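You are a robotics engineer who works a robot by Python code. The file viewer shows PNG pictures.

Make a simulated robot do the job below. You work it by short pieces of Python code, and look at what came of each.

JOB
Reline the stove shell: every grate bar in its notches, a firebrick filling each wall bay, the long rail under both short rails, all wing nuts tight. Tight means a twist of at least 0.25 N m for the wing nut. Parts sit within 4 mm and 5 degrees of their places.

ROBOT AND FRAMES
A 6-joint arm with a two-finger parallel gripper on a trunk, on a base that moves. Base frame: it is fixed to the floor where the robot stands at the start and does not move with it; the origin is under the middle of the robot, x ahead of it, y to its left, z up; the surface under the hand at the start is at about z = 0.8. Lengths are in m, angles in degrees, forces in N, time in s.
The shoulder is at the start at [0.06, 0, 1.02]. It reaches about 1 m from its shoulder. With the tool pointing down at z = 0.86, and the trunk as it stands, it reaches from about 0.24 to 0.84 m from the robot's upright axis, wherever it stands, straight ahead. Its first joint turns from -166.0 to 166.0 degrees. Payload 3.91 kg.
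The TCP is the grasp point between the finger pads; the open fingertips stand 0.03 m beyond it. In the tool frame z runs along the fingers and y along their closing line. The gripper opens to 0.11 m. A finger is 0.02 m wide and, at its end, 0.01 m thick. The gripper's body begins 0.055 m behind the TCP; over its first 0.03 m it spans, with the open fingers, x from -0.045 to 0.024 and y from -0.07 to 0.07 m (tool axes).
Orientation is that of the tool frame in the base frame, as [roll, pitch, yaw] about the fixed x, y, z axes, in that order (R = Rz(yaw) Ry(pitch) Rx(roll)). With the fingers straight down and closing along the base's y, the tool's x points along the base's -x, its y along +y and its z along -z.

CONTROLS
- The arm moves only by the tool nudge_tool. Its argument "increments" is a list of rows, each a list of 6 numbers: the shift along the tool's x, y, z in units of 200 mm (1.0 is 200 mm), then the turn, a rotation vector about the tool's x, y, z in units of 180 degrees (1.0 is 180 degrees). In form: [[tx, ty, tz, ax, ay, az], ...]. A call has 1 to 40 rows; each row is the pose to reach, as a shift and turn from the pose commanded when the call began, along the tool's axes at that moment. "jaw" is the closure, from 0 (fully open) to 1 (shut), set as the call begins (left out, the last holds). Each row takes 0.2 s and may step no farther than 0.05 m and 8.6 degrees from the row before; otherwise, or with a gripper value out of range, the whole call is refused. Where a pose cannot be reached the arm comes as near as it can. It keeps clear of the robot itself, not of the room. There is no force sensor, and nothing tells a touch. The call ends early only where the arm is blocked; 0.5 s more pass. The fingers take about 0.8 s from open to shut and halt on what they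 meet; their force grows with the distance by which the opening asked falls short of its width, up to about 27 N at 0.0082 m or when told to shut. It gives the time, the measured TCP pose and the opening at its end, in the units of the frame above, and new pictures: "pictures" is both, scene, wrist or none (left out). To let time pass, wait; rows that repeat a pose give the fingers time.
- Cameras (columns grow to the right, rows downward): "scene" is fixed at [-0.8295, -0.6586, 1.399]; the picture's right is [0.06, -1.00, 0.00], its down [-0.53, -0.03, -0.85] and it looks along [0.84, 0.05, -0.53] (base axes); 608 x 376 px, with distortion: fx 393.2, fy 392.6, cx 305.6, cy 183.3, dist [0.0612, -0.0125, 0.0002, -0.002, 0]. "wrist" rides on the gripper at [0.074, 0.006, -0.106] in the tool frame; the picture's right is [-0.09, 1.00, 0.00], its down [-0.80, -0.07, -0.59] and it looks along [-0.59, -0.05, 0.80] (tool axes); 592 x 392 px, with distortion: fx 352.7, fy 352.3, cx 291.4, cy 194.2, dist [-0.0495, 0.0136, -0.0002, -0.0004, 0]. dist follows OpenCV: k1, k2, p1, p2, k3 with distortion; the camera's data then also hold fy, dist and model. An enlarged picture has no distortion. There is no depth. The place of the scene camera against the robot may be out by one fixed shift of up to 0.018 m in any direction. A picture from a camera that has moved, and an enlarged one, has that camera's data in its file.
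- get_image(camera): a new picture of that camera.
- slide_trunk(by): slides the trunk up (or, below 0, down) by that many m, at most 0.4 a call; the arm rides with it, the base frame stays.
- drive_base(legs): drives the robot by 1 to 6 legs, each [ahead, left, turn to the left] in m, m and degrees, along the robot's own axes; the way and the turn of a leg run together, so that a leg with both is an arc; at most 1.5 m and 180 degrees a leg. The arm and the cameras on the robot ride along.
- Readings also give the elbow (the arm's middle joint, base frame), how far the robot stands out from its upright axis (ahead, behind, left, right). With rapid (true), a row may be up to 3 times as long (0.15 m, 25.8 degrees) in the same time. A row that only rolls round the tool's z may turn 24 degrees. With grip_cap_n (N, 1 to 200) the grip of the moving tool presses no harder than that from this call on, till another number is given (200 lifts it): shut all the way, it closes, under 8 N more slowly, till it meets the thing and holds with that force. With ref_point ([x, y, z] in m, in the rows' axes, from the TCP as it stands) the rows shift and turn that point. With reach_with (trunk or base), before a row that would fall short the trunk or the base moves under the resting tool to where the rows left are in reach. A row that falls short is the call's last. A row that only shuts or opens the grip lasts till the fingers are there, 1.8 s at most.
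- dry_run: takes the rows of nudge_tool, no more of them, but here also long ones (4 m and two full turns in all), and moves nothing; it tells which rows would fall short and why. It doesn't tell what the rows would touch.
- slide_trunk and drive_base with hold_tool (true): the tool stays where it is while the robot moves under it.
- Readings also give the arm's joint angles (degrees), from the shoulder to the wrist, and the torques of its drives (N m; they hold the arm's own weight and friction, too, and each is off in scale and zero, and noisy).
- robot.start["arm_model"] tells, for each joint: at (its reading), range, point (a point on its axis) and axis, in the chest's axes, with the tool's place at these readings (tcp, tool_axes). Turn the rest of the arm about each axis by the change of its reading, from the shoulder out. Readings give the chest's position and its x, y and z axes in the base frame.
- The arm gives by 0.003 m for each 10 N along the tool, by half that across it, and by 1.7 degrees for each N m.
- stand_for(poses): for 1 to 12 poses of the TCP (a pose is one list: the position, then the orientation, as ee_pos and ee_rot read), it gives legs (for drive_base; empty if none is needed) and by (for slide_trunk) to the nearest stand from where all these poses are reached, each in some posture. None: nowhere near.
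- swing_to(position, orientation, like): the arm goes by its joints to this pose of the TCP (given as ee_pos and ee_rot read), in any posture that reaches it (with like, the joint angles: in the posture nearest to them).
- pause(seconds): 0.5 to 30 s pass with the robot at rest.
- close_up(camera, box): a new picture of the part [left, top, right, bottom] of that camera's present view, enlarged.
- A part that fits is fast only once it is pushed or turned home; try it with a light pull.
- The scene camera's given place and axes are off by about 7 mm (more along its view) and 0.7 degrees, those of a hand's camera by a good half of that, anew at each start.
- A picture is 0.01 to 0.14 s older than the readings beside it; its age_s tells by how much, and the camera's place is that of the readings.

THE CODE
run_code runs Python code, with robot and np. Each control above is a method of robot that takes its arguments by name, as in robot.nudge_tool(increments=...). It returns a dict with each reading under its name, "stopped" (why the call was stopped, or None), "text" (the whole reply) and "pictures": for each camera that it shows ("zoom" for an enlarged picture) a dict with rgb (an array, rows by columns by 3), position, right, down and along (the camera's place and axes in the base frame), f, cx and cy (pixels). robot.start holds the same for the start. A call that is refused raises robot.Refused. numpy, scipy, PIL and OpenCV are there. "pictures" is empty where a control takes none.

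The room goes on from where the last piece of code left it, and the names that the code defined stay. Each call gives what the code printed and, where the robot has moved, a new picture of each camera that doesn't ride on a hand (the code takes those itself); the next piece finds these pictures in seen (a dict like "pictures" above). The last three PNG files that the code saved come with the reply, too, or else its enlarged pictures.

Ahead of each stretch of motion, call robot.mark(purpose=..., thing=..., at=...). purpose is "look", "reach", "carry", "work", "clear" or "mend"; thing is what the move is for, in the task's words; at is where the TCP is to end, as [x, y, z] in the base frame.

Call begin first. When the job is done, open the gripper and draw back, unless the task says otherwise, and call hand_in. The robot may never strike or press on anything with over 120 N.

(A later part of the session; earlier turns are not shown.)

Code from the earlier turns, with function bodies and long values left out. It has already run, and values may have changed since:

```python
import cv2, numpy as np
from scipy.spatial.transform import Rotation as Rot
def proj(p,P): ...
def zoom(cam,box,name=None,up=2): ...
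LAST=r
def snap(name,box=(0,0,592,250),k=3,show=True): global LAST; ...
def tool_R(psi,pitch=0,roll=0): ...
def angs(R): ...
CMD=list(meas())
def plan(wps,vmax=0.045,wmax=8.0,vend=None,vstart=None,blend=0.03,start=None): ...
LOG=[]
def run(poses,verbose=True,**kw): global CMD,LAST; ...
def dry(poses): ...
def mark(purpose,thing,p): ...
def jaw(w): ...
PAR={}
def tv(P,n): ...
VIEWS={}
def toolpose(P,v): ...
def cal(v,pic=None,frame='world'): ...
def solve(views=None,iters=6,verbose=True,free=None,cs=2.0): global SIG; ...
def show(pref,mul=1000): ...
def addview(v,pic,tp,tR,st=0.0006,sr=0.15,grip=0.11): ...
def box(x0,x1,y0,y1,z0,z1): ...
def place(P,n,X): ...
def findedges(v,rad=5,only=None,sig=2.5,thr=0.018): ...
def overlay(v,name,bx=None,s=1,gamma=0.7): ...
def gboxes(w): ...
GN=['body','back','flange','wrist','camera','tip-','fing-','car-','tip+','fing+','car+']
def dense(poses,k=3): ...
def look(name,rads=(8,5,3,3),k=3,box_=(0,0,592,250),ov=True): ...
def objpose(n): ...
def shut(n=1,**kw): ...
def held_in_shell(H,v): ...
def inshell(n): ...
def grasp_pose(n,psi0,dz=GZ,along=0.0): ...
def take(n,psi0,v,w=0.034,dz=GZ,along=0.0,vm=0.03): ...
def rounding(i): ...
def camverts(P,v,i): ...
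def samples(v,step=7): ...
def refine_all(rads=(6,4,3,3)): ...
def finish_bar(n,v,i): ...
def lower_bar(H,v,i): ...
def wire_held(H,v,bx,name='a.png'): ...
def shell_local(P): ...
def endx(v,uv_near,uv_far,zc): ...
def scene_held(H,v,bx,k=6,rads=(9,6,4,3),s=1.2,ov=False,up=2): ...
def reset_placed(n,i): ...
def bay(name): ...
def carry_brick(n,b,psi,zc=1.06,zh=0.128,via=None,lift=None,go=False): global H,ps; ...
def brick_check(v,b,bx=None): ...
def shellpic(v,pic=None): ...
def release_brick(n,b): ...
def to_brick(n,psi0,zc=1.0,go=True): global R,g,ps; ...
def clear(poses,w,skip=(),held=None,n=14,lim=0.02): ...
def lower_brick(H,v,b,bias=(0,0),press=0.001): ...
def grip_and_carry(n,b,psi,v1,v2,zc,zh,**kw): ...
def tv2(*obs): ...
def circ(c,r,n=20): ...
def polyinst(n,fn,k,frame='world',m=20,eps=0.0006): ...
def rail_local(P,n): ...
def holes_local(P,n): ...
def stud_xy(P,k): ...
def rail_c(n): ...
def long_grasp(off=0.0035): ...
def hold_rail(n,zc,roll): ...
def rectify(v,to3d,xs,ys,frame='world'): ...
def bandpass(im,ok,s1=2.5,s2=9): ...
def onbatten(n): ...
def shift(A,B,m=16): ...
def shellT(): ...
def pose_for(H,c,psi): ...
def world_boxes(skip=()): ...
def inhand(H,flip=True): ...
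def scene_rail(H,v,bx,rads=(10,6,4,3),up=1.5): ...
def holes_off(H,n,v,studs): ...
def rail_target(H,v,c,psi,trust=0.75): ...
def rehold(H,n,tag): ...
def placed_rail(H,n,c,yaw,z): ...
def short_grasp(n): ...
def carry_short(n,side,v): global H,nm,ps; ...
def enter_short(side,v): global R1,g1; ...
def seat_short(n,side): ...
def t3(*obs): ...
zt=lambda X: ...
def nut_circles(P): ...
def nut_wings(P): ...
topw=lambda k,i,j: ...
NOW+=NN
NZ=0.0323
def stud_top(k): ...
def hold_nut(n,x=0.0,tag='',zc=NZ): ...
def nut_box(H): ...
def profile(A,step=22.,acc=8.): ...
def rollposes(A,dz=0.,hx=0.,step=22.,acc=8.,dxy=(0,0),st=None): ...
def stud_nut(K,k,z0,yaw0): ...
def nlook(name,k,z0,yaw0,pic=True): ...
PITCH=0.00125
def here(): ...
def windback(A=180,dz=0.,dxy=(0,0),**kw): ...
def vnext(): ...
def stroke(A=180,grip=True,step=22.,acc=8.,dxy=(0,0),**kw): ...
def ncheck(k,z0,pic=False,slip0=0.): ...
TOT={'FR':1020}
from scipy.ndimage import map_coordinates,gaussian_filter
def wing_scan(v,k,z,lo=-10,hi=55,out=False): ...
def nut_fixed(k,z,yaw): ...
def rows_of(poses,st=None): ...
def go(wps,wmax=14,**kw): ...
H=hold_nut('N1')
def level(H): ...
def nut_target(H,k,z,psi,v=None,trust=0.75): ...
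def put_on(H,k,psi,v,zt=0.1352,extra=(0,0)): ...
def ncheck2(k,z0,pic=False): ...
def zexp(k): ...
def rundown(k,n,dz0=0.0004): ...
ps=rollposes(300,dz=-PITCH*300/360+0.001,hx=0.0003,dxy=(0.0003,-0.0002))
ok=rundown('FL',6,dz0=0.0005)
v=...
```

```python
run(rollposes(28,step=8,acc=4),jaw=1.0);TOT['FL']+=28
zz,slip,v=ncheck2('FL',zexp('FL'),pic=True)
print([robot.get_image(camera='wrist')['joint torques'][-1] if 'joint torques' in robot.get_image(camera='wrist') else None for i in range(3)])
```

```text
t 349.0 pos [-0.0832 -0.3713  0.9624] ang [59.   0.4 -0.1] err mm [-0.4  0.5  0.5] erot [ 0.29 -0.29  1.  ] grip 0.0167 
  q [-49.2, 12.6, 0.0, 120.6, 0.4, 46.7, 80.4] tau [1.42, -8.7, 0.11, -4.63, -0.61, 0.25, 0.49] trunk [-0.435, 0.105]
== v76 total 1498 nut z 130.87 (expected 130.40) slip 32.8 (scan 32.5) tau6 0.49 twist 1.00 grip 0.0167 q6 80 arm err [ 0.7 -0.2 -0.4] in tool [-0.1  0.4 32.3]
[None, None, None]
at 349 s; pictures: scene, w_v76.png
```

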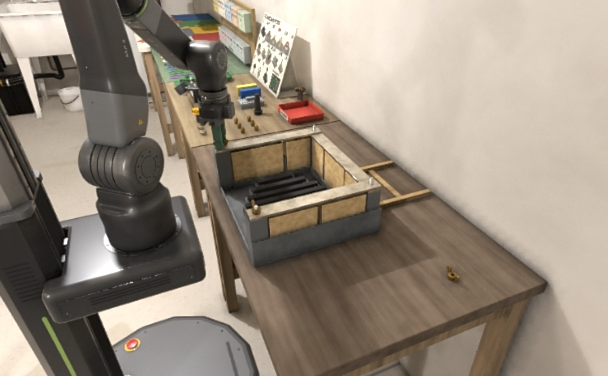

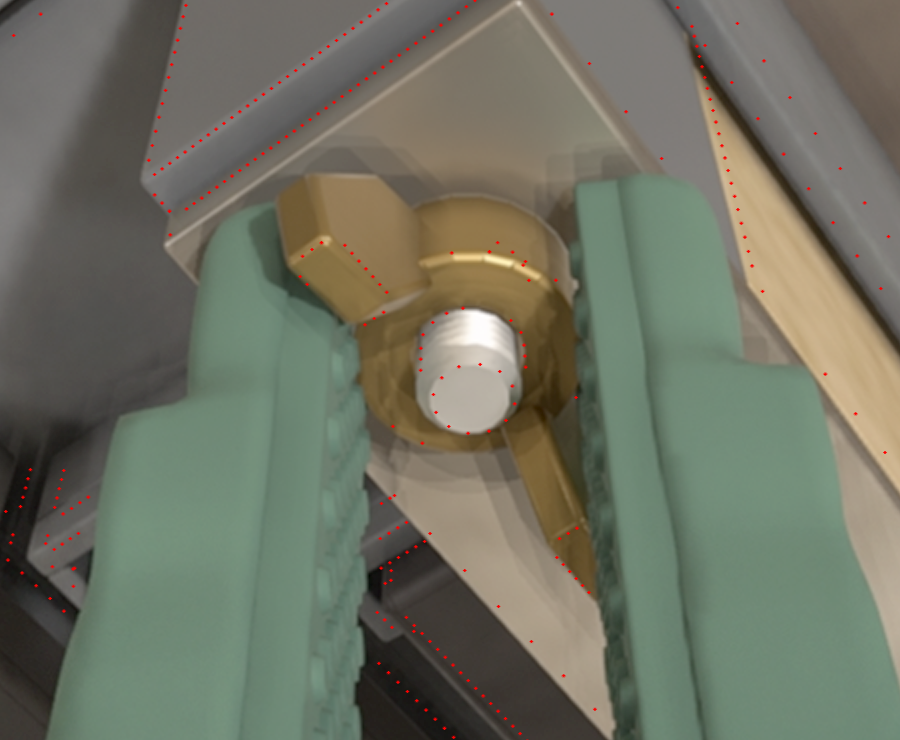

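```python
nut_fixed('FL',0.1304,59+32.8-0.8)
for g,B in zip(GN,gboxes(0.028)): print(g,B.min(0),B.max(0))
print(objpose('N4'));show('N4')
for psi0,al in((0,0),(0,0.004),(0,0.006),(180,0),(180,-0.004)):
    pG,RG=grasp_pose('N4',psi0,NZ,along=al);print(psi0,al,pG,angs(RG))
    clear([(pG+[0,0,h],RG) for h in np.arange(0,0.16,0.005)],0.028,skip=('N4','N4w'))
v=vnext()
z=zoom('scene',(170,60,260,160),'s_a.png')
```

```text
body [-0.025 -0.056 -0.105] [ 0.025  0.056 -0.055]
back [-0.045 -0.04  -0.105] [-0.025  0.04  -0.055]
flange [-0.036 -0.036 -0.145] [ 0.036  0.036 -0.105]
wrist [-0.046 -0.046 -0.26 ] [ 0.046  0.046 -0.145]
camera [ 0.066 -0.02  -0.15 ] [ 0.112  0.028 -0.102]
tip- [-0.01  -0.024  0.004] [ 0.01  -0.014  0.03 ]
fing- [-0.01  -0.028 -0.045] [ 0.01  -0.014  0.004]
car- [-0.012 -0.029 -0.07 ] [ 0.012 -0.012 -0.045]
tip+ [-0.01   0.014  0.004] [0.01  0.024 0.03 ]
fing+ [-0.01   0.014 -0.045] [0.01  0.028 0.004]
car+ [-0.012  0.012 -0.07 ] [ 0.012  0.029 -0.045]
(array([-0.0186, -0.6618,  0.7989]), np.float64(-1.7322242252299485))
N4.x=-18.58(0.00) N4.y=-661.78(0.00) N4.yaw=-1.73(0.00)
0 0 [-0.0186 -0.6618  0.8312] [-1.7322  0.      0.    ]
clear(32): back/T3 -1.2@2, back/T2 -1.2@0, back/shell -1.1@0, back/Q6 0.9@0, fing/table 2.6@0, flange/T2 10.3@0, back/SBL 12.6@4, flange/T3 15.2@0, body/T3 18.6@4, body/T2 18.7@1, body/shell 18.8@2
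0 0.004 [-0.0146 -0.6619  0.8312] [-1.7322  0.      0.    ]
clear(32): fing/table 2.6@0, back/T3 2.6@4, back/T2 2.7@1, back/shell 2.8@2, back/Q6 4.9@0, flange/T2 13.5@0, back/SBL 16.6@4, flange/T3 17.5@0
0 0.006 [-0.0126 -0.662   0.8312] [-1.7322  0.      0.    ]
clear(32): fing/table 2.6@0, back/T3 4.6@4, back/T2 4.7@1, back/shell 4.8@2, back/Q6 6.9@0, flange/T2 15.3@0, back/SBL 18.6@4, flange/T3 18.9@0
180 0 [-0.0186 -0.6618  0.8312] [178.2678   0.       0.    ]
clear(32): camera/SBL 0.1@0, fing/table 2.6@0, camera/T2 3.9@0, camera/T3 10.1@0, flange/T2 10.3@0, flange/T3 15.2@0, camera/shell 16.0@0, camera/Q2 17.5@0, camera/Q6 17.8@0, body/T3 18.6@4, body/T2 18.7@1, body/shell 18.8@2
180 -0.004 [-0.0146 -0.6619  0.8312] [178.2678   0.       0.    ]
clear(32): camera/SBL -3.3@0, fing/table 2.6@0, camera/T2 3.9@0, camera/T3 10.1@0, flange/T2 13.5@0, camera/shell 16.0@0, camera/Q2 17.5@0, flange/T3 17.5@0, camera/Q6 17.8@0
at 349 s; pictures: s_a.png
```

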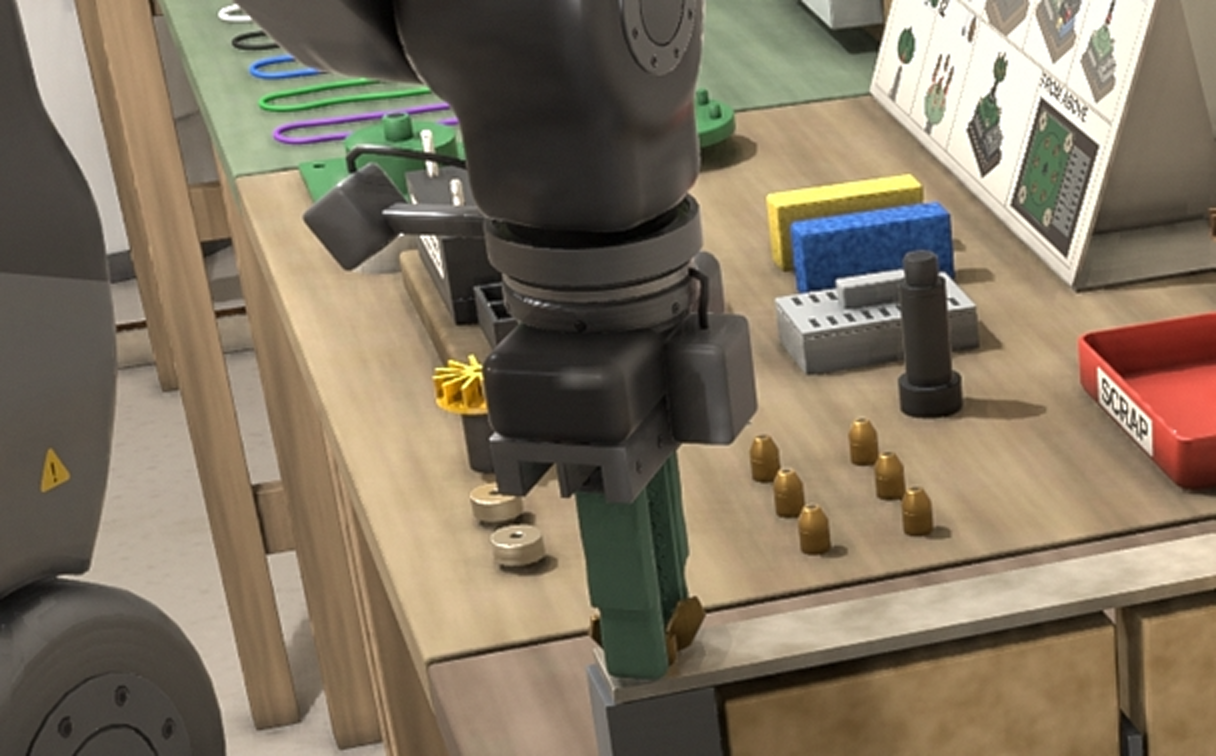

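```python
def leave(k,yaw,box):
    p0=CMD[0].copy();psi0=angs(CMD[1])[0]
    mark('clear','wing nut',p0+[0,0,0.03])
    run(here()+plan([(p0+[0,0,0.03],tool_R(psi0),0.016)],vend=0.012),jaw=jaw(0.028))
    for n in('F'+k,'F'+k+'w'):NOW.remove(n)
    v=vnext();nlook(v,k,0.1304,yaw-0.4,pic=False);overlay(v,'w_a.png',(650,150,1150,600),2)
    NOW.extend(['F'+k,'F'+k+'w'])
pG,RG=grasp_pose('N4',0,NZ,along=0.006)
st=[CMD[0]+[0,0,0.03],CMD[1]]
wps=[(np.array([-0.05,-0.47,1.0]),tool_R(30)),(np.array([pG[0]+0.004,pG[1]+0.01,0.96]),RG),(pG+[0,0,0.06],RG,0.025)]
ps=plan(wps,start=st)
c=clear(dense(ps)[2:],0.028);print(len(ps))
if c>0.006:
    leave('FL',91,None)
    mark('reach','wing nut',pG)
    run(ps)
    v=vnext();look(v);overlay(v,'w_b.png',(500,100,1300,700),1.5);show('N4');print(objpose('N4'))
```

```text
clear(37): fing/FFLw 14.3@0, fing/SFL 15.5@0, back/T2 17.5@36, back/SBL 18.6@36
13
t 350.6 pos [-0.0836 -0.3709  0.9927] ang [58.4  0.3 -0.3] err mm [-0.7  0.9  0.8] erot [ 0.1  -0.41  0.4 ] grip 0.0278 
  q [-49.2, 8.3, 0.0, 118.4, 0.3, 53.2, 81.1] tau [0.25, -6.75, -0.14, -5.85, -0.66, -0.02, 0.01] trunk [-0.435, 0.105]
v78.x=-0.53(0.11) v78.rx=-0.03(0.06) v78.y=0.38(0.15) v78.ry=-0.22(0.05) v78.z=-0.19(0.30) v78.rz=0.19(0.03)
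K78.z=130.71(0.61) K78.yaw=90.72(0.87) K78.dx=0.05(0.16) K78.dy=-0.05(0.18)
nut in tool mm [-0.13  1.59 62.63] nut yaw (table) 91.13 tool [58.19  0.09 -0.2 ]
t 354.3 pos [-0.0127 -0.6632  0.8914] ang [-1.4  0.   0.2] err mm [-0.1 -1.3  0.2] erot [ 0.2  -0.01  0.33] grip 0.0278 
  q [-30.9, 49.1, 0.0, 74.8, 0.1, 56.2, 122.8] tau [-0.13, -25.08, 0.09, -6.38, -0.8, 0.08, 0.11] trunk [-0.435, 0.105]
v79.x=0.12(0.37) v79.rx=-0.09(0.12) v79.y=-0.22(0.23) v79.ry=-0.03(0.14) v79.z=0.08(0.43) v79.rz=0.00(0.13)
N4.x=-18.71(0.18) N4.y=-661.54(0.17) N4.yaw=-1.65(0.65)
(array([-0.0187, -0.6615,  0.799 ]), np.float64(-1.650231245803284))
at 354 s; pictures: scene, w_a.png, w_v79.png, w_b.png
```

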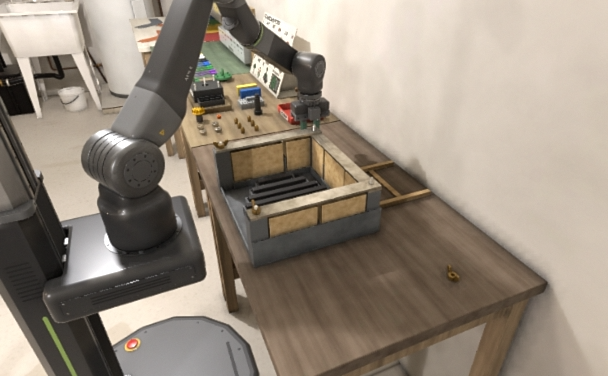

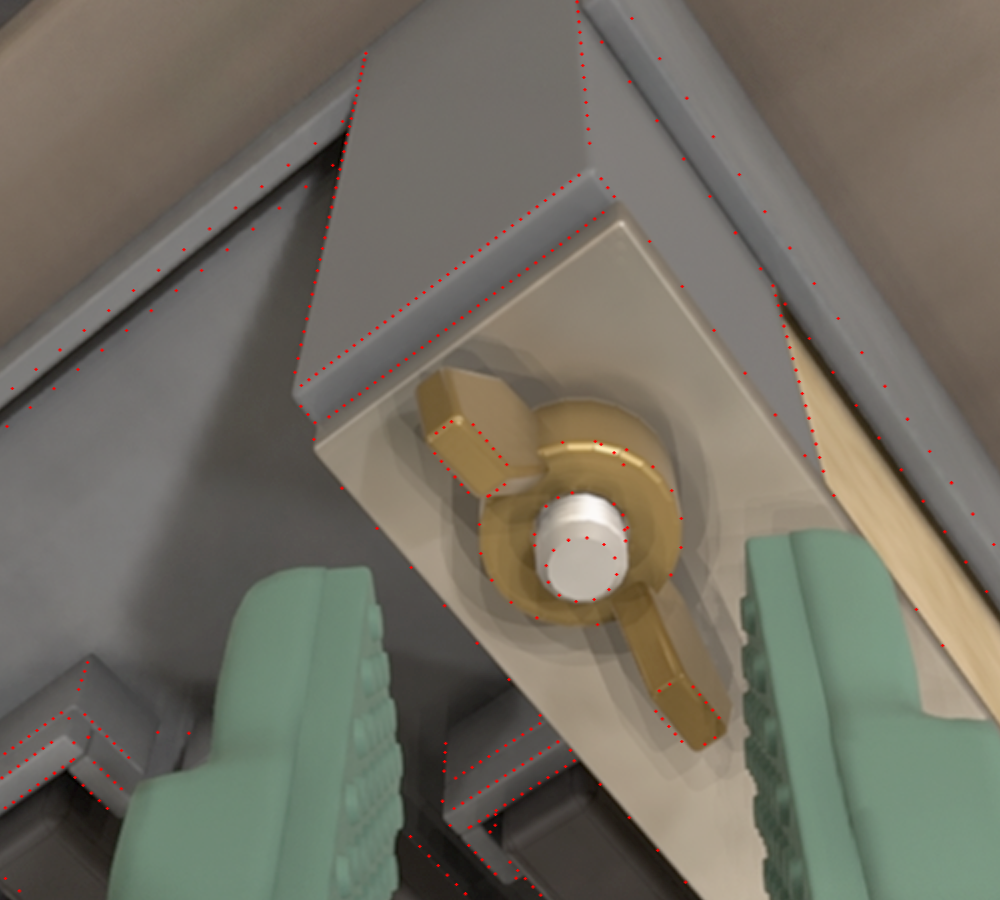

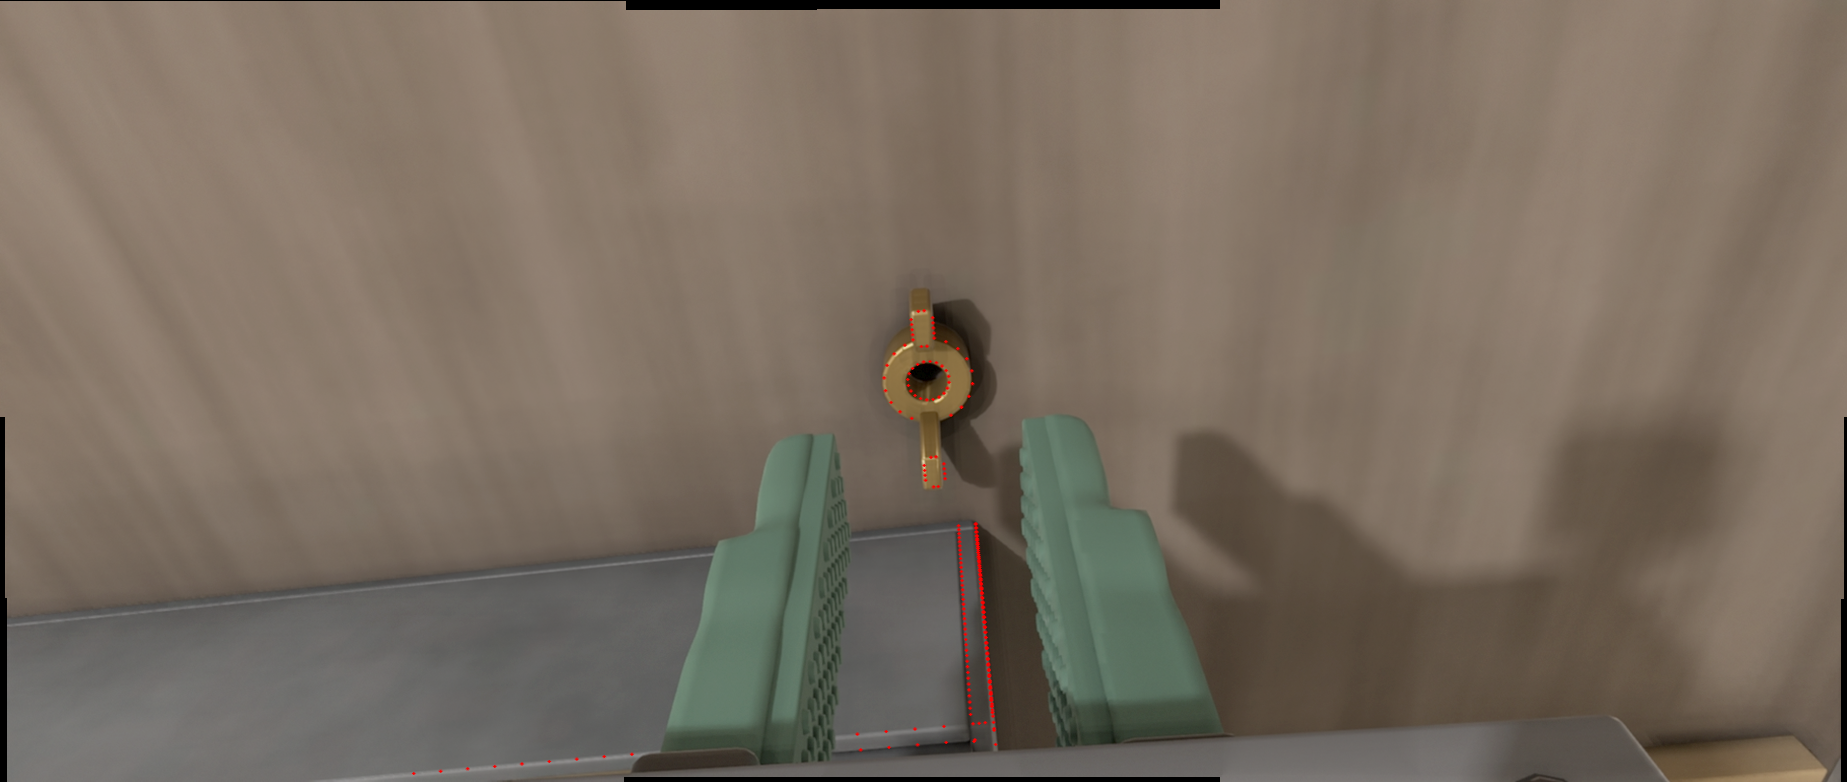

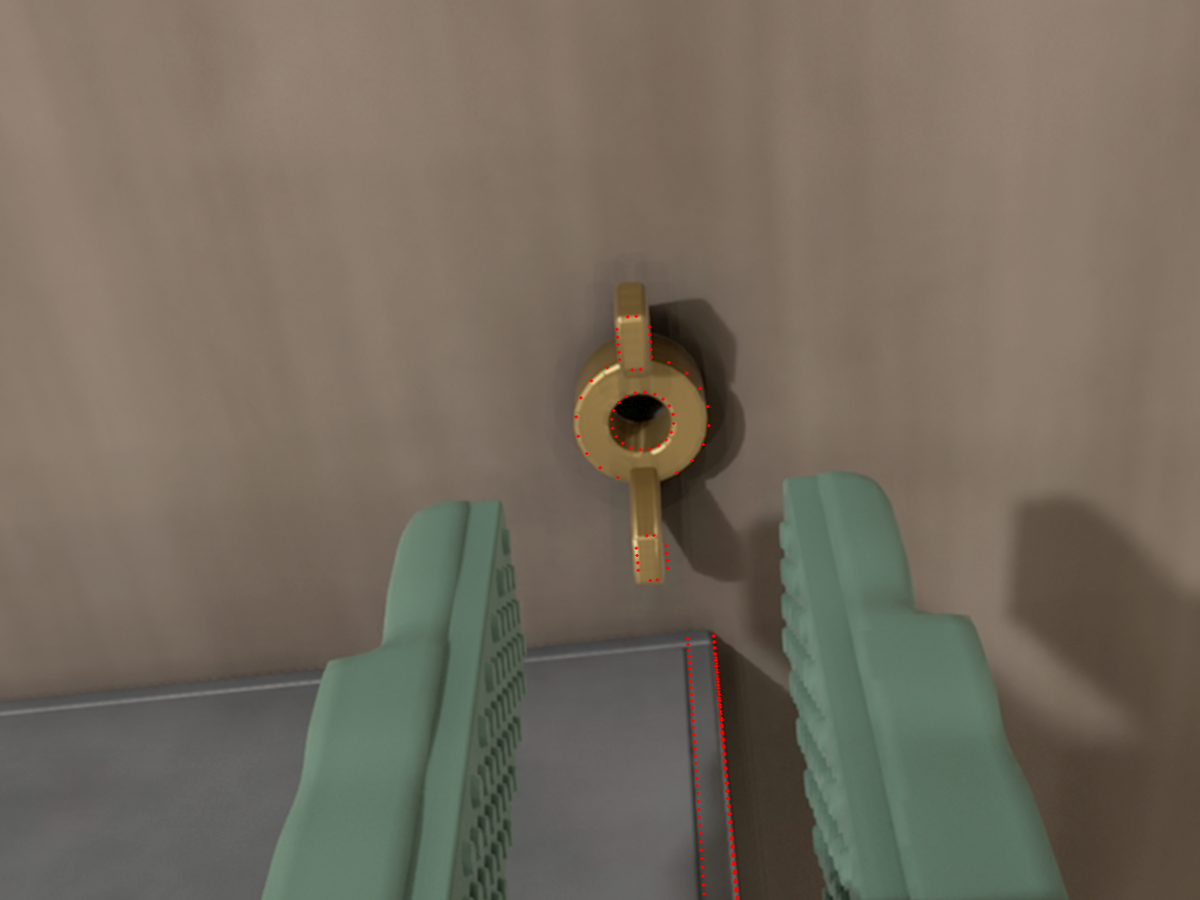

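```python
pG,RG=grasp_pose('N4',0,NZ-0.0002,along=0.006)
pG=pG+[0,0.0008,0]
run(plan([(pG,RG,0.014)]))
shut()
H=hold_nut('N4',x=-0.006,zc=NZ-0.0002);level(H)
v=vnext();look(v,ov=False);overlay(v,'w_a.png',(700,330,1150,780),2);show(H)
p0=CMD[0].copy();psi=61
pT,RT_=nut_target(H,'BL',PAR['st.h']+0.005,psi)
print(pT,angs(RT_))
wps=[(p0+[0.003,0,0.03],CMD[1],0.02),(p0+[0.006,0,0.09],CMD[1]),(np.array([p0[0]-0.002,p0[1]+0.002,0.995]),tool_R(20)),(pT+[0.008,0,0.022],tool_R(56)),(pT+[0,0,0.01],RT_,0.015),(pT,RT_,0.008)]
ps=plan(wps,blend=0.02)
def nut_box(H): return box(PAR[H+'.x']-.021,PAR[H+'.x']+.021,-.0092,.0092,PAR[H+'.z']-.0202,PAR[H+'.z'])
print(len(ps));clear(dense(ps),0.018,skip=('N4','N4w'),held=nut_box(H));dry(ps)
```

```text
t 355.7 pos [-0.0127 -0.6611  0.8312] ang [-1.4 -0.1  0.2] err mm [ 0.  -0.2  0.1] erot [0.2  0.09 0.25] grip 0.0278 
  q [-30.9, 54.6, 0.0, 76.1, 0.1, 49.4, 122.8] tau [0.45, -25.97, 0.02, -5.52, -0.7, -0.12, 0.02] trunk [-0.435, 0.105]
t 356.5 pos [-0.0125 -0.6604  0.8311] ang [-1.4 -0.1  0.2] err mm [0.2 0.5 0. ] erot [0.2  0.09 0.25] grip 0.0169 
  q [-31.0, 54.5, 0.0, 76.2, 0.0, 49.4, 122.9] tau [-0.06, -25.61, -0.05, -5.45, -0.66, 0.08, 0.05] trunk [-0.435, 0.105]
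v80.x=0.02(0.60) v80.rx=0.01(0.15) v80.y=0.50(0.23) v80.ry=-0.00(0.15) v80.z=-0.00(0.60) v80.rz=-0.02(0.15)
HN4.x=-6.08(0.43) HN4.y=-0.10(0.15) HN4.z=32.02(0.56) HN4.rx=-0.00(0.11) HN4.ry=-0.01(0.11) HN4.rz=0.69(0.77)
[-0.0769 -0.6418  0.9829] [61.  0.  0.]
14
clear(42): held/SBL 3.0@41, back/T2 4.9@0, back/T3 5.0@0, held/table 5.1@0, back/shell 5.2@0, fing/SBL 6.3@41, fing/table 7.1@0, back/Q6 7.3@0, flange/T2 17.6@0, held/shell 18.9@0, back/SBL 18.9@0
every row is in reach
at 357 s; pictures: scene, w_a.png
```

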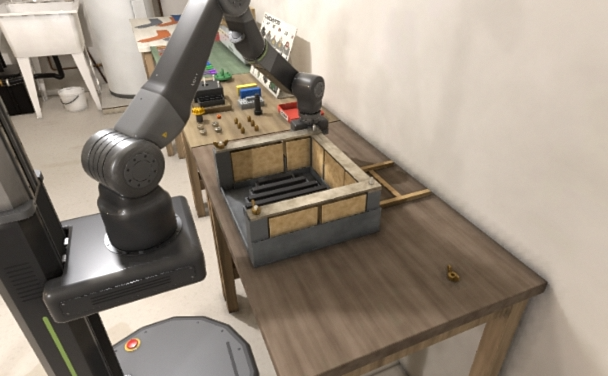

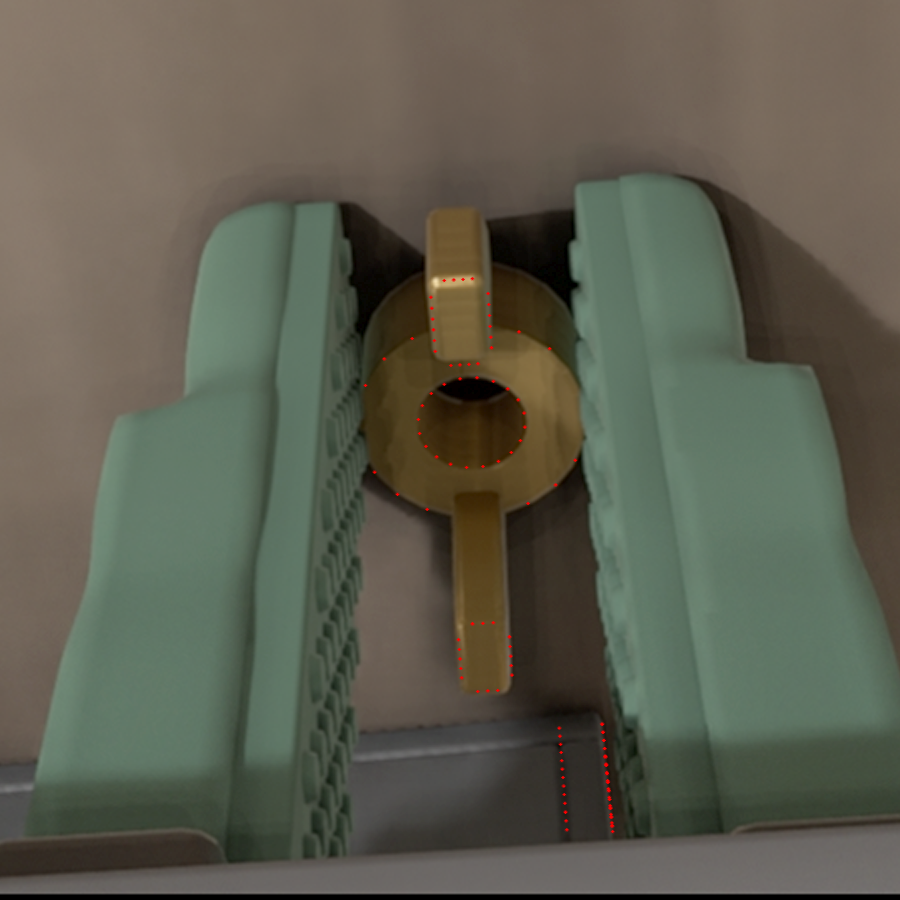

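```python
mark('carry','wing nut',pT-[0,0,0.016])
run(ps)
v=vnext();look(v)
print(held_in_shell(H,v),stud_xy(PAR,'BL'),PAR['st.h']);show(H)
overlay(v,'w_a.png',(700,330,1150,780),2)
z=zoom('scene',(290,100,340,145),'s_a.png')
```

```text
t 359.8 pos [-0.0772 -0.6441  0.9831] ang [60.9  0.1  0.4] err mm [-0.3 -2.3  0.2] erot [ 0.28  0.3  -0.1 ] grip 0.0166 
  q [-25.9, 37.2, 0.0, 79.0, -0.2, 64.1, 55.6] tau [-0.13, -21.32, 0.06, -6.77, -0.79, -0.07, 0.09] trunk [-0.435, 0.105]
v81.x=-0.25(0.17) v81.rx=-0.03(0.08) v81.y=-0.15(0.26) v81.ry=0.13(0.06) v81.z=0.73(0.31) v81.rz=-0.12(0.04)
(array([ 0.1605, -0.1388,  0.1527]), array([59.663 , -0.0144,  0.1244])) (np.float64(0.16085290144080636), np.float64(-0.13876578668089462)) 0.14691879892951729
HN4.x=-5.98(0.40) HN4.y=-0.12(0.12) HN4.z=31.97(0.55) HN4.rx=-0.01(0.11) HN4.ry=-0.01(0.11) HN4.rz=0.79(0.54)
at 360 s; pictures: scene, w_v81.png, w_a.png, s_a.png
```

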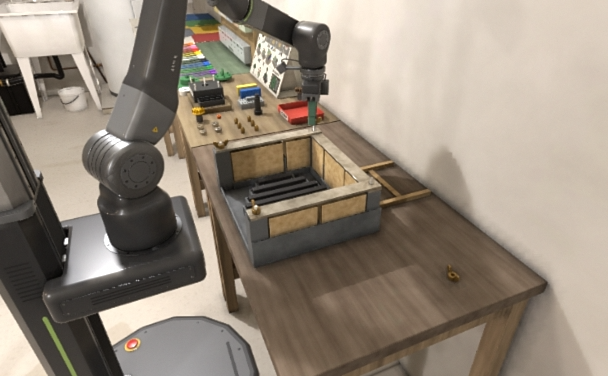

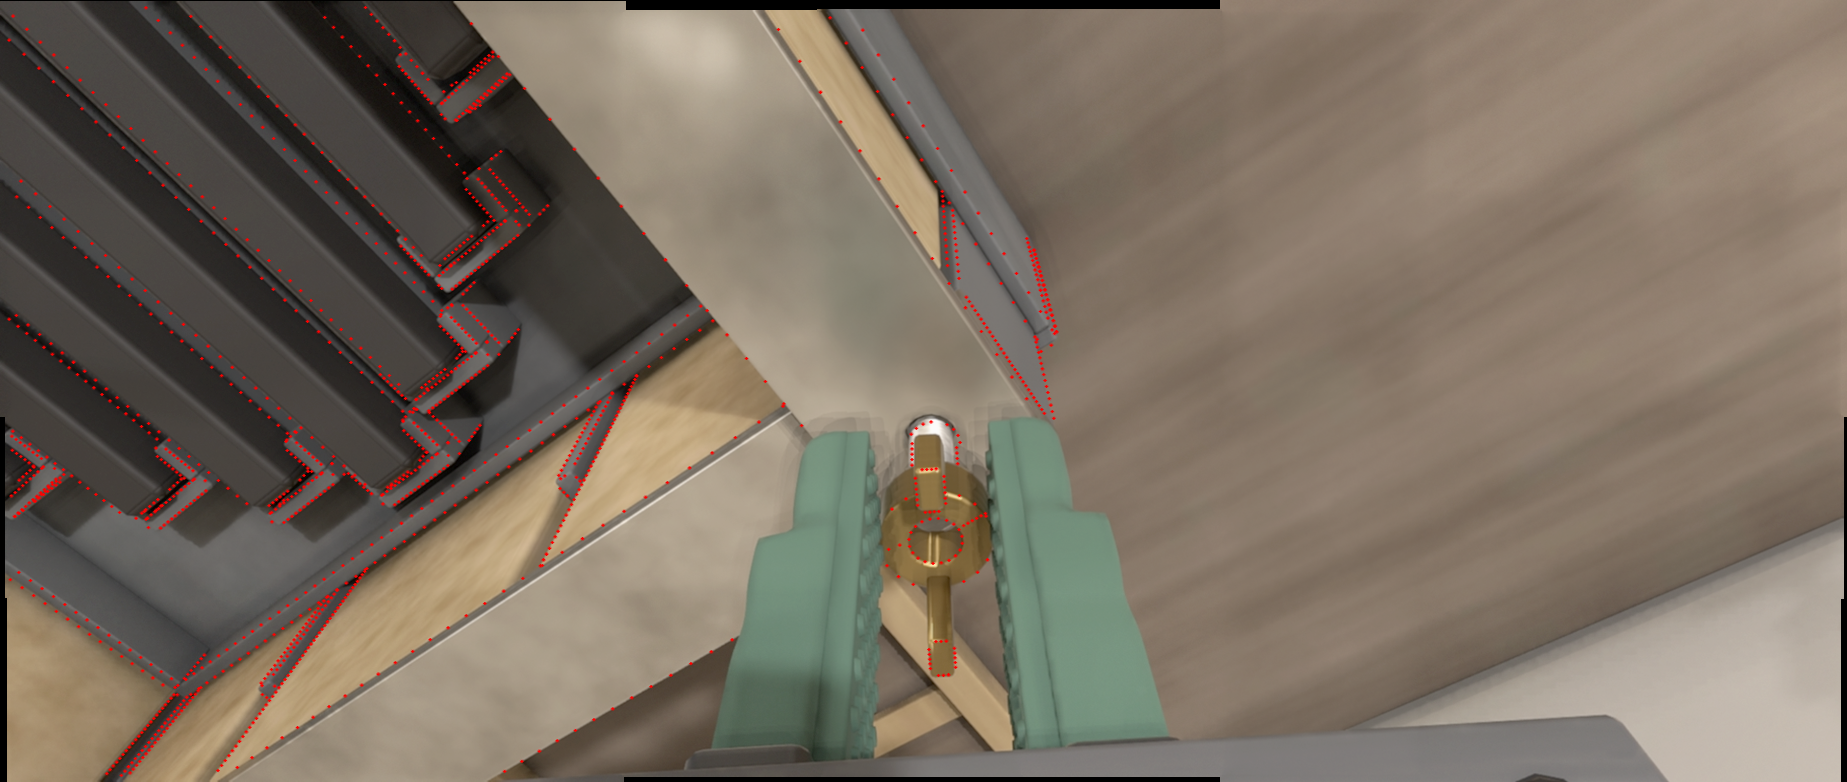

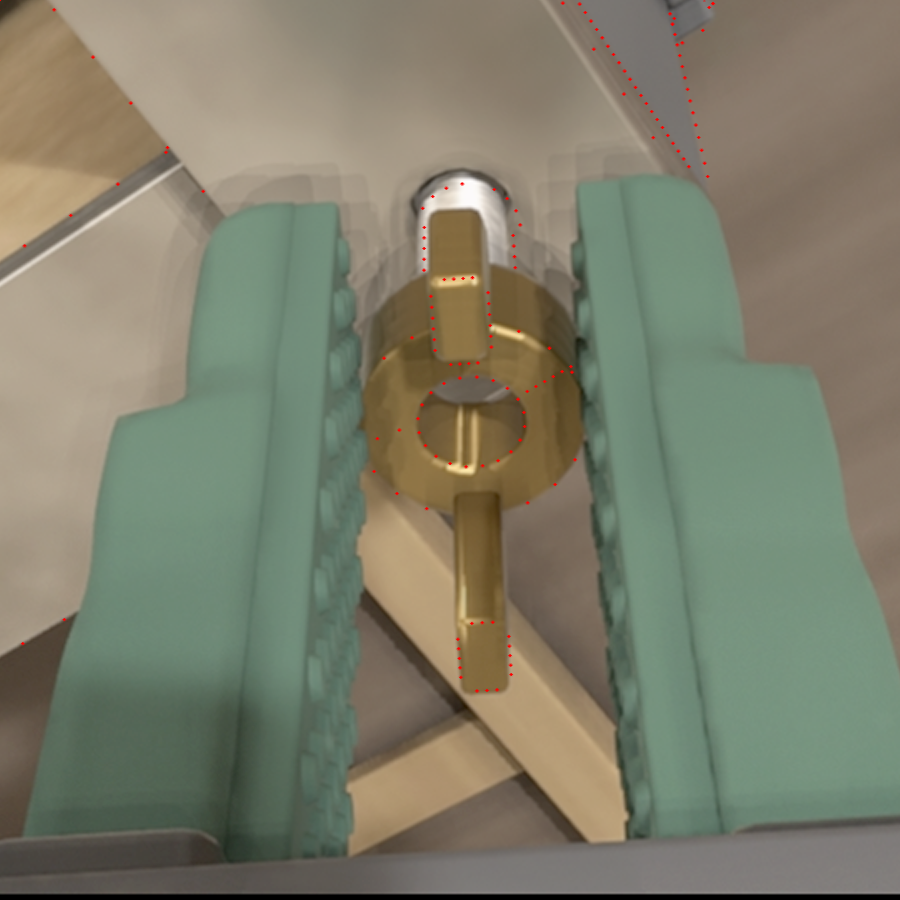

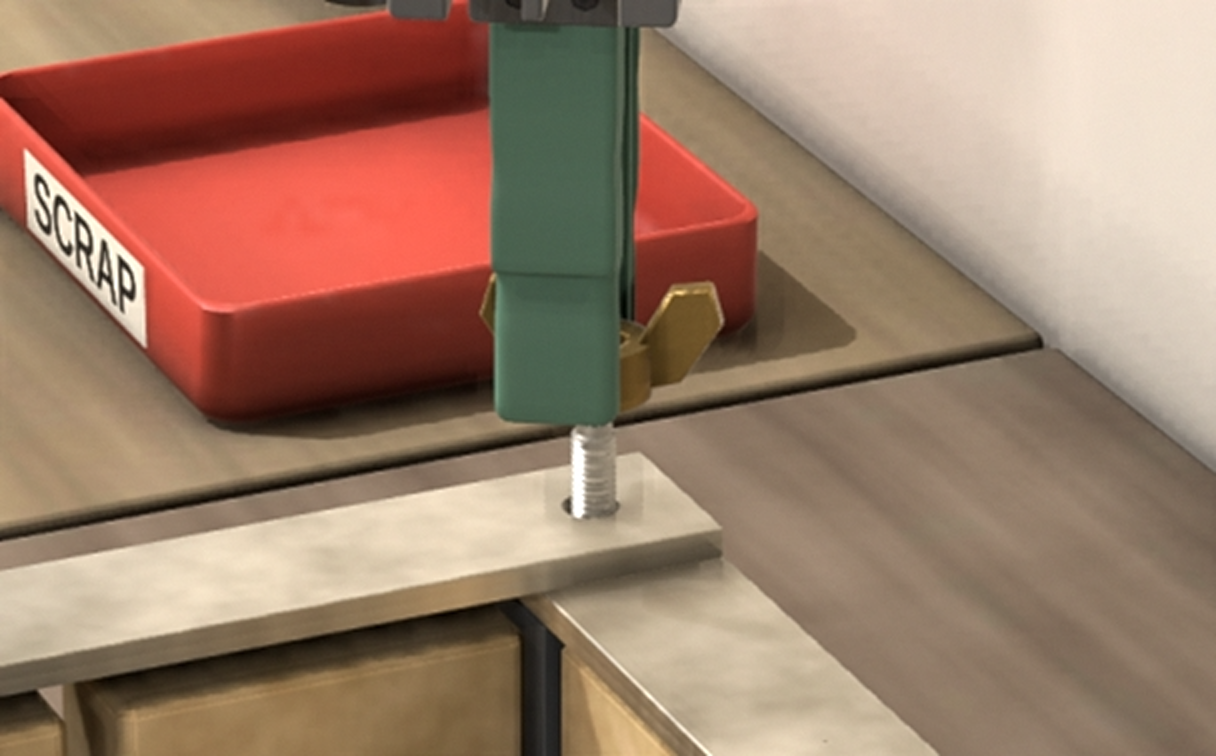

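```python
def stud_side(v,k,zs=(0.1325,0.134,0.1355,0.137)):
    pic=cal(v);img=VIEWS[v]['pic']['rgb'].astype(np.float32).mean(2);p,R=toolpose(PAR,v)
    ys=np.arange(-0.007,0.00701,0.00005);rows=[]
    for z in zs:
        c=place(PAR,'sh',np.array([[*stud_xy(PAR,k),z]]))[0]
        u=proj(pic,c+ys[:,None]*R[:,1]);rows.append(map_coordinates(img,u.T[::-1],order=1))
    g=np.abs(np.gradient(gaussian_filter(np.array(rows),(0,2)),axis=1))
    for z,gg in zip(zs,g):
        L=(ys>-0.0055)&(ys<-0.0028);Rr=(ys>0.0028)&(ys<0.0055)
        print(z,(ys[L][gg[L].argmax()]*1000).round(2),(ys[Rr][gg[Rr].argmax()]*1000).round(2))
stud_side(v,'BL')
im=VIEWS[v]['pic']['rgb'][395:500,880:990]
from PIL import Image
Image.fromarray(cv2.resize(im,None,fx=8,fy=8,interpolation=cv2.INTER_CUBIC)).save('w_a.png')
overlay(v,'w_b.png',(880,395,990,500),8)
```

```text
0.1325 -3.65 3.4
0.134 -3.65 3.45
0.1355 -3.65 3.4
0.137 -3.65 3.35
at 360 s; pictures: w_a.png, w_b.png
```

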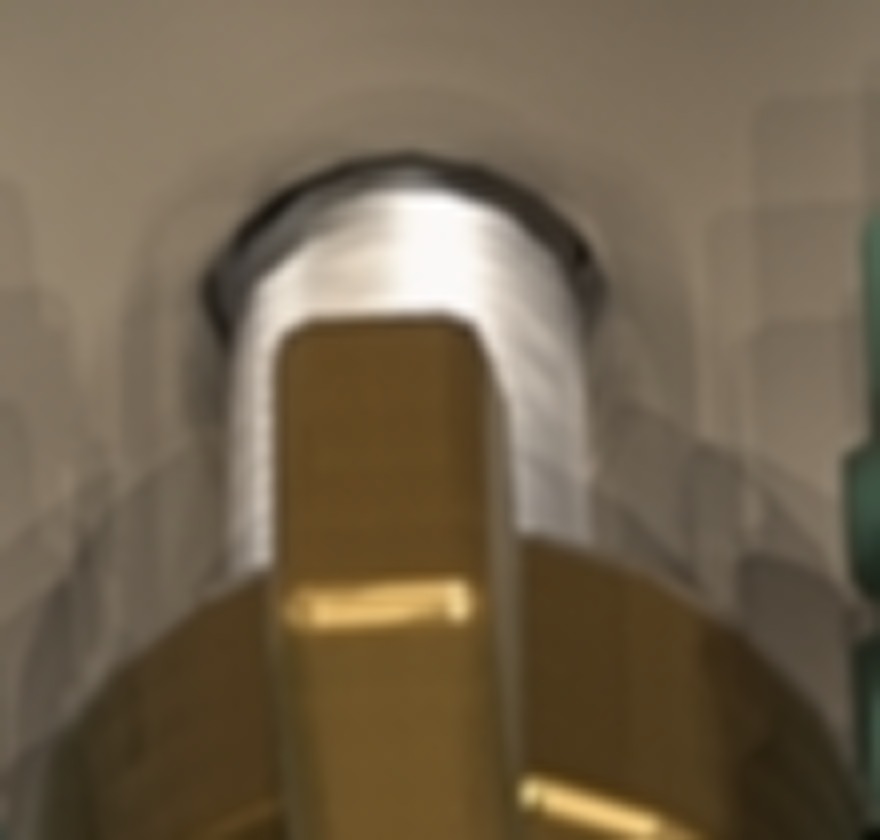

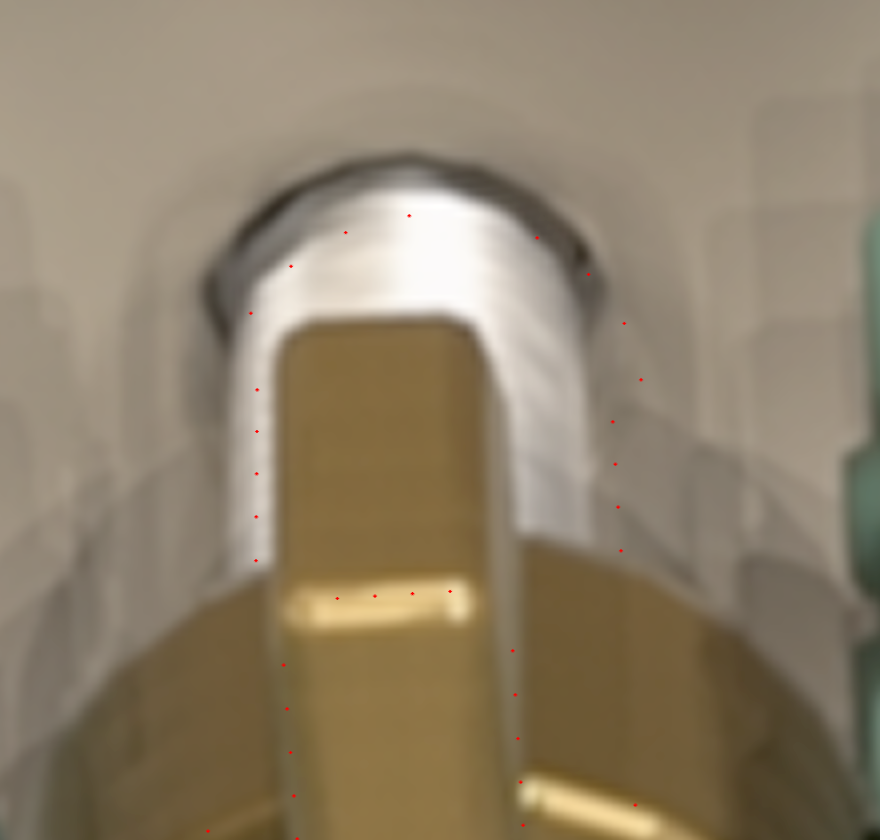

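```python
def put_on(H,k,psi,v,zt=0.1355,extra=(0,0)):
    p1,R1=nut_target(H,k,PAR['st.h']+0.002,psi,v,trust=1.0);p1[:2]+=extra
    p2=p1.copy();p2[2]+=zt-(PAR['st.h']+0.002)
    print('shift mm',((p2-CMD[0])*1000).round(2))
    run(plan([(p1,R1,0.003),(p2,R1,0.0035)],blend=0.001))
    for n in(H,H+'w'): NOW.remove(n)
    TOT[k]=0
    r=ncheck2(k,0.1357);overlay(r[2],'w_a.png',(700,330,1150,780),2);return r
zz,slip,v=put_on(H,'BL',61,v,extra=(-0.00035,0.00095))
z=zoom('scene',(290,100,340,145),'s_a.png')
```

```text
shift mm [ -0.13   1.   -17.23]
t 361.3 pos [-0.0776 -0.6409  0.9679] ang [60.8 -0.1  0.2] err mm [-0.6 -0.1  2.2] erot [ 0.01  0.22 -0.2 ] grip 0.0166 
  q [-26.1, 38.3, 0.0, 80.3, -0.3, 61.5, 55.8] tau [-0.13, -18.73, 0.09, -5.5, -0.3, 0.42, 0.01] trunk [-0.435, 0.105]
== v82 total 0 nut z 135.31 (expected 135.70) slip -1.3 (scan -2.0) tau6 0.01 twist -0.20 grip 0.0166 q6 56 arm err [-0.1 -0.1  1. ] in tool [-6.8  0.6 32.4]
at 361 s; pictures: scene, w_a.png, s_a.png
```

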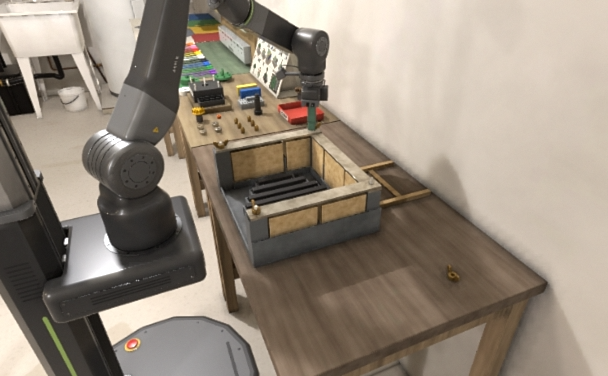

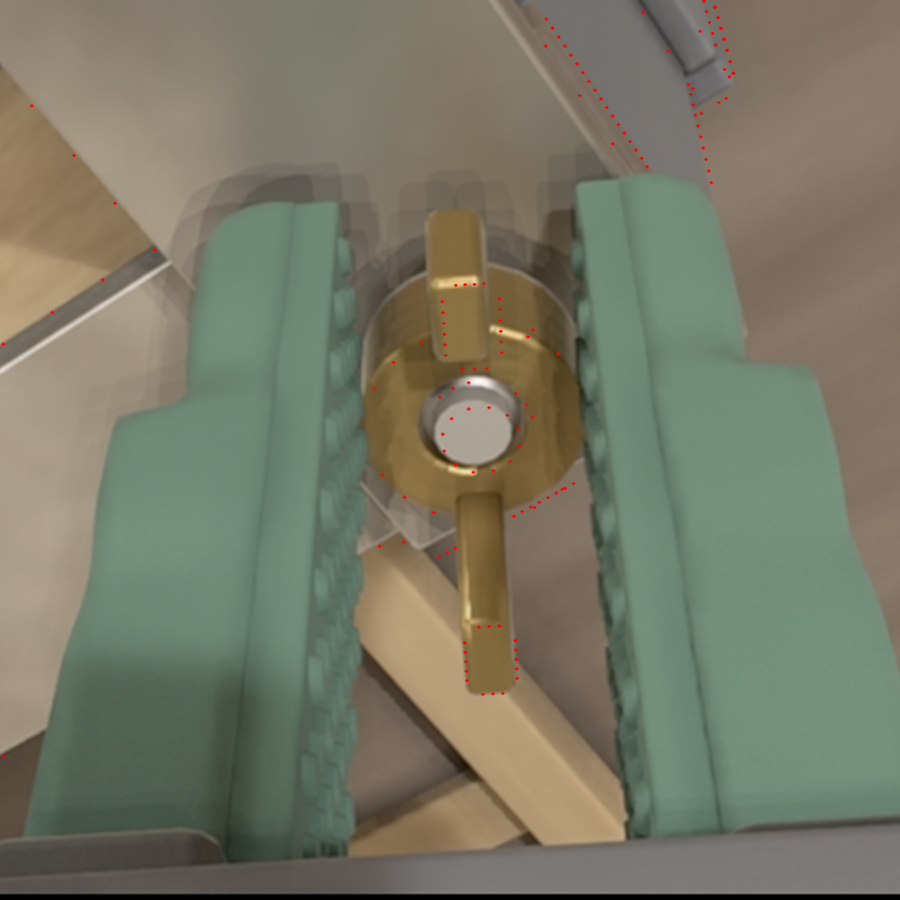

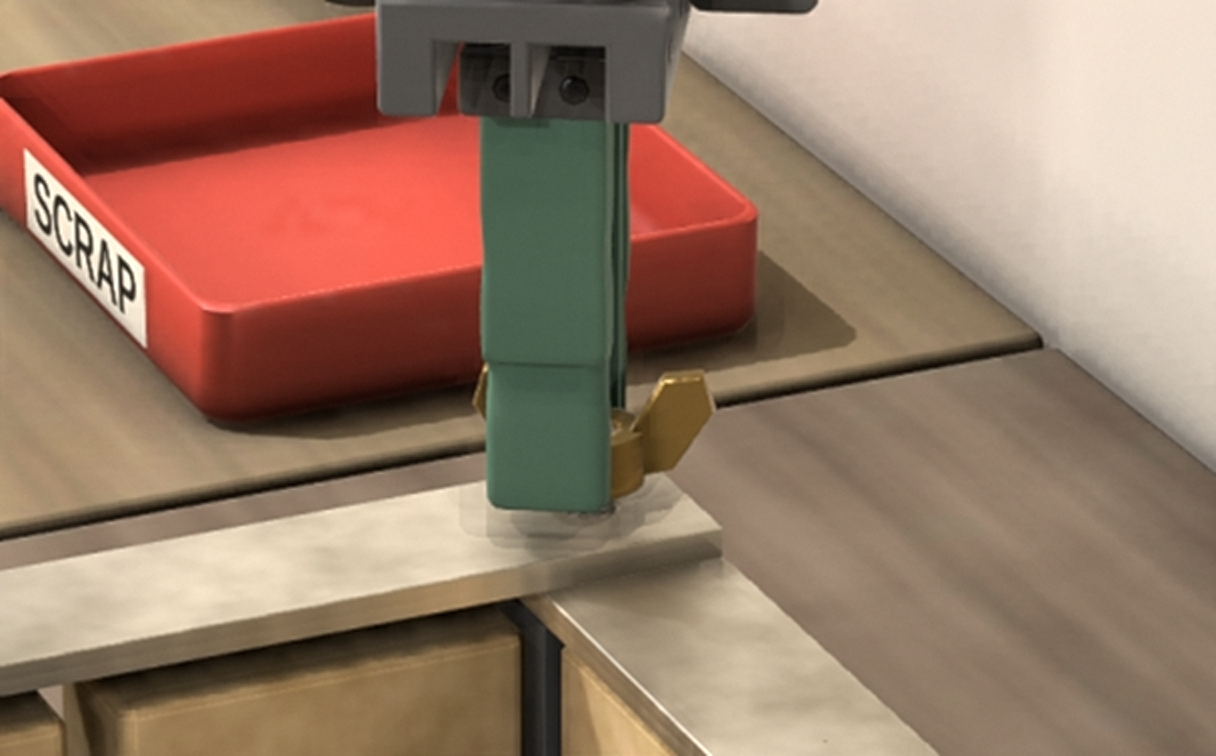

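```python
SOFF={'FR':(0,0),'FL':(0,0),'BL':(-0.0003,0.00095),'BR':(0,0)}
_sxy=stud_xy
def nxy(P,k):
    x,y=_sxy(P,k);return x+SOFF[k][0],y+SOFF[k][1]
import types
for fn in('stud_nut','wing_scan','ncheck2','nlook','nut_target','stud_side'):
    f=globals()[fn]
    def swap(co):
        return co.replace(co_names=tuple('nxy' if n=='stud_xy' else n for n in co.co_names),co_consts=tuple(swap(c) if isinstance(c,types.CodeType) else c for c in co.co_consts))
    f.__code__=swap(f.__code__)
ps=rollposes(90,dz=-PITCH/4+0.0006,hx=-0.0061,step=8,acc=4)
clear(dense(ps),0.018,skip=('SBL',));dry(ps)
mark('work','wing nut',ps[-1][0]+ps[-1][1][:,0]*-0.0061-[0,0,0.004])
run(ps);TOT['BL']=90
zz,slip,v=ncheck2('BL',zexp('BL'));overlay(v,'w_a.png',(700,330,1150,780),2)
d=CMD[1][:,0]*-0.0061
ps=here()+rollposes(-180,dz=0.0008,dxy=d[:2],step=8,acc=4)
print(np.round(d*1000,1),len(ps));clear(dense(ps),0.052,skip=('SBL',))
```

```text
clear(39): fing/T2 5.8@0, fing/T3 12.6@0, fing/shell 18.5@0
every row is in reach
t 364.2 pos [-0.0745 -0.6503  0.9671] ang [-28.6  -0.2   0.2] err mm [ 0.2 -1.2  1.2] erot [0.27 0.08 0.4 ] grip 0.0166 
  q [-25.8, 39.3, 0.0, 78.4, 0.1, 62.4, 144.9] tau [0.87, -19.79, 0.08, -5.94, -0.73, 0.07, 0.09] trunk [-0.435, 0.105]
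== v83 total 90 nut z 134.56 (expected 135.29) slip 0.7 (scan 0.5) tau6 0.09 twist 0.40 grip 0.0166 q6 145 arm err [ 0.2 -0.8  0.7] in tool [-6.8 -0.5 33.1]
[-5.3  3.  -0. ] 25
clear(75): fing/T2 6.1@0, fing/T3 13.0@0, fing/shell 18.9@0
at 364 s; pictures: scene, w_a.png
```

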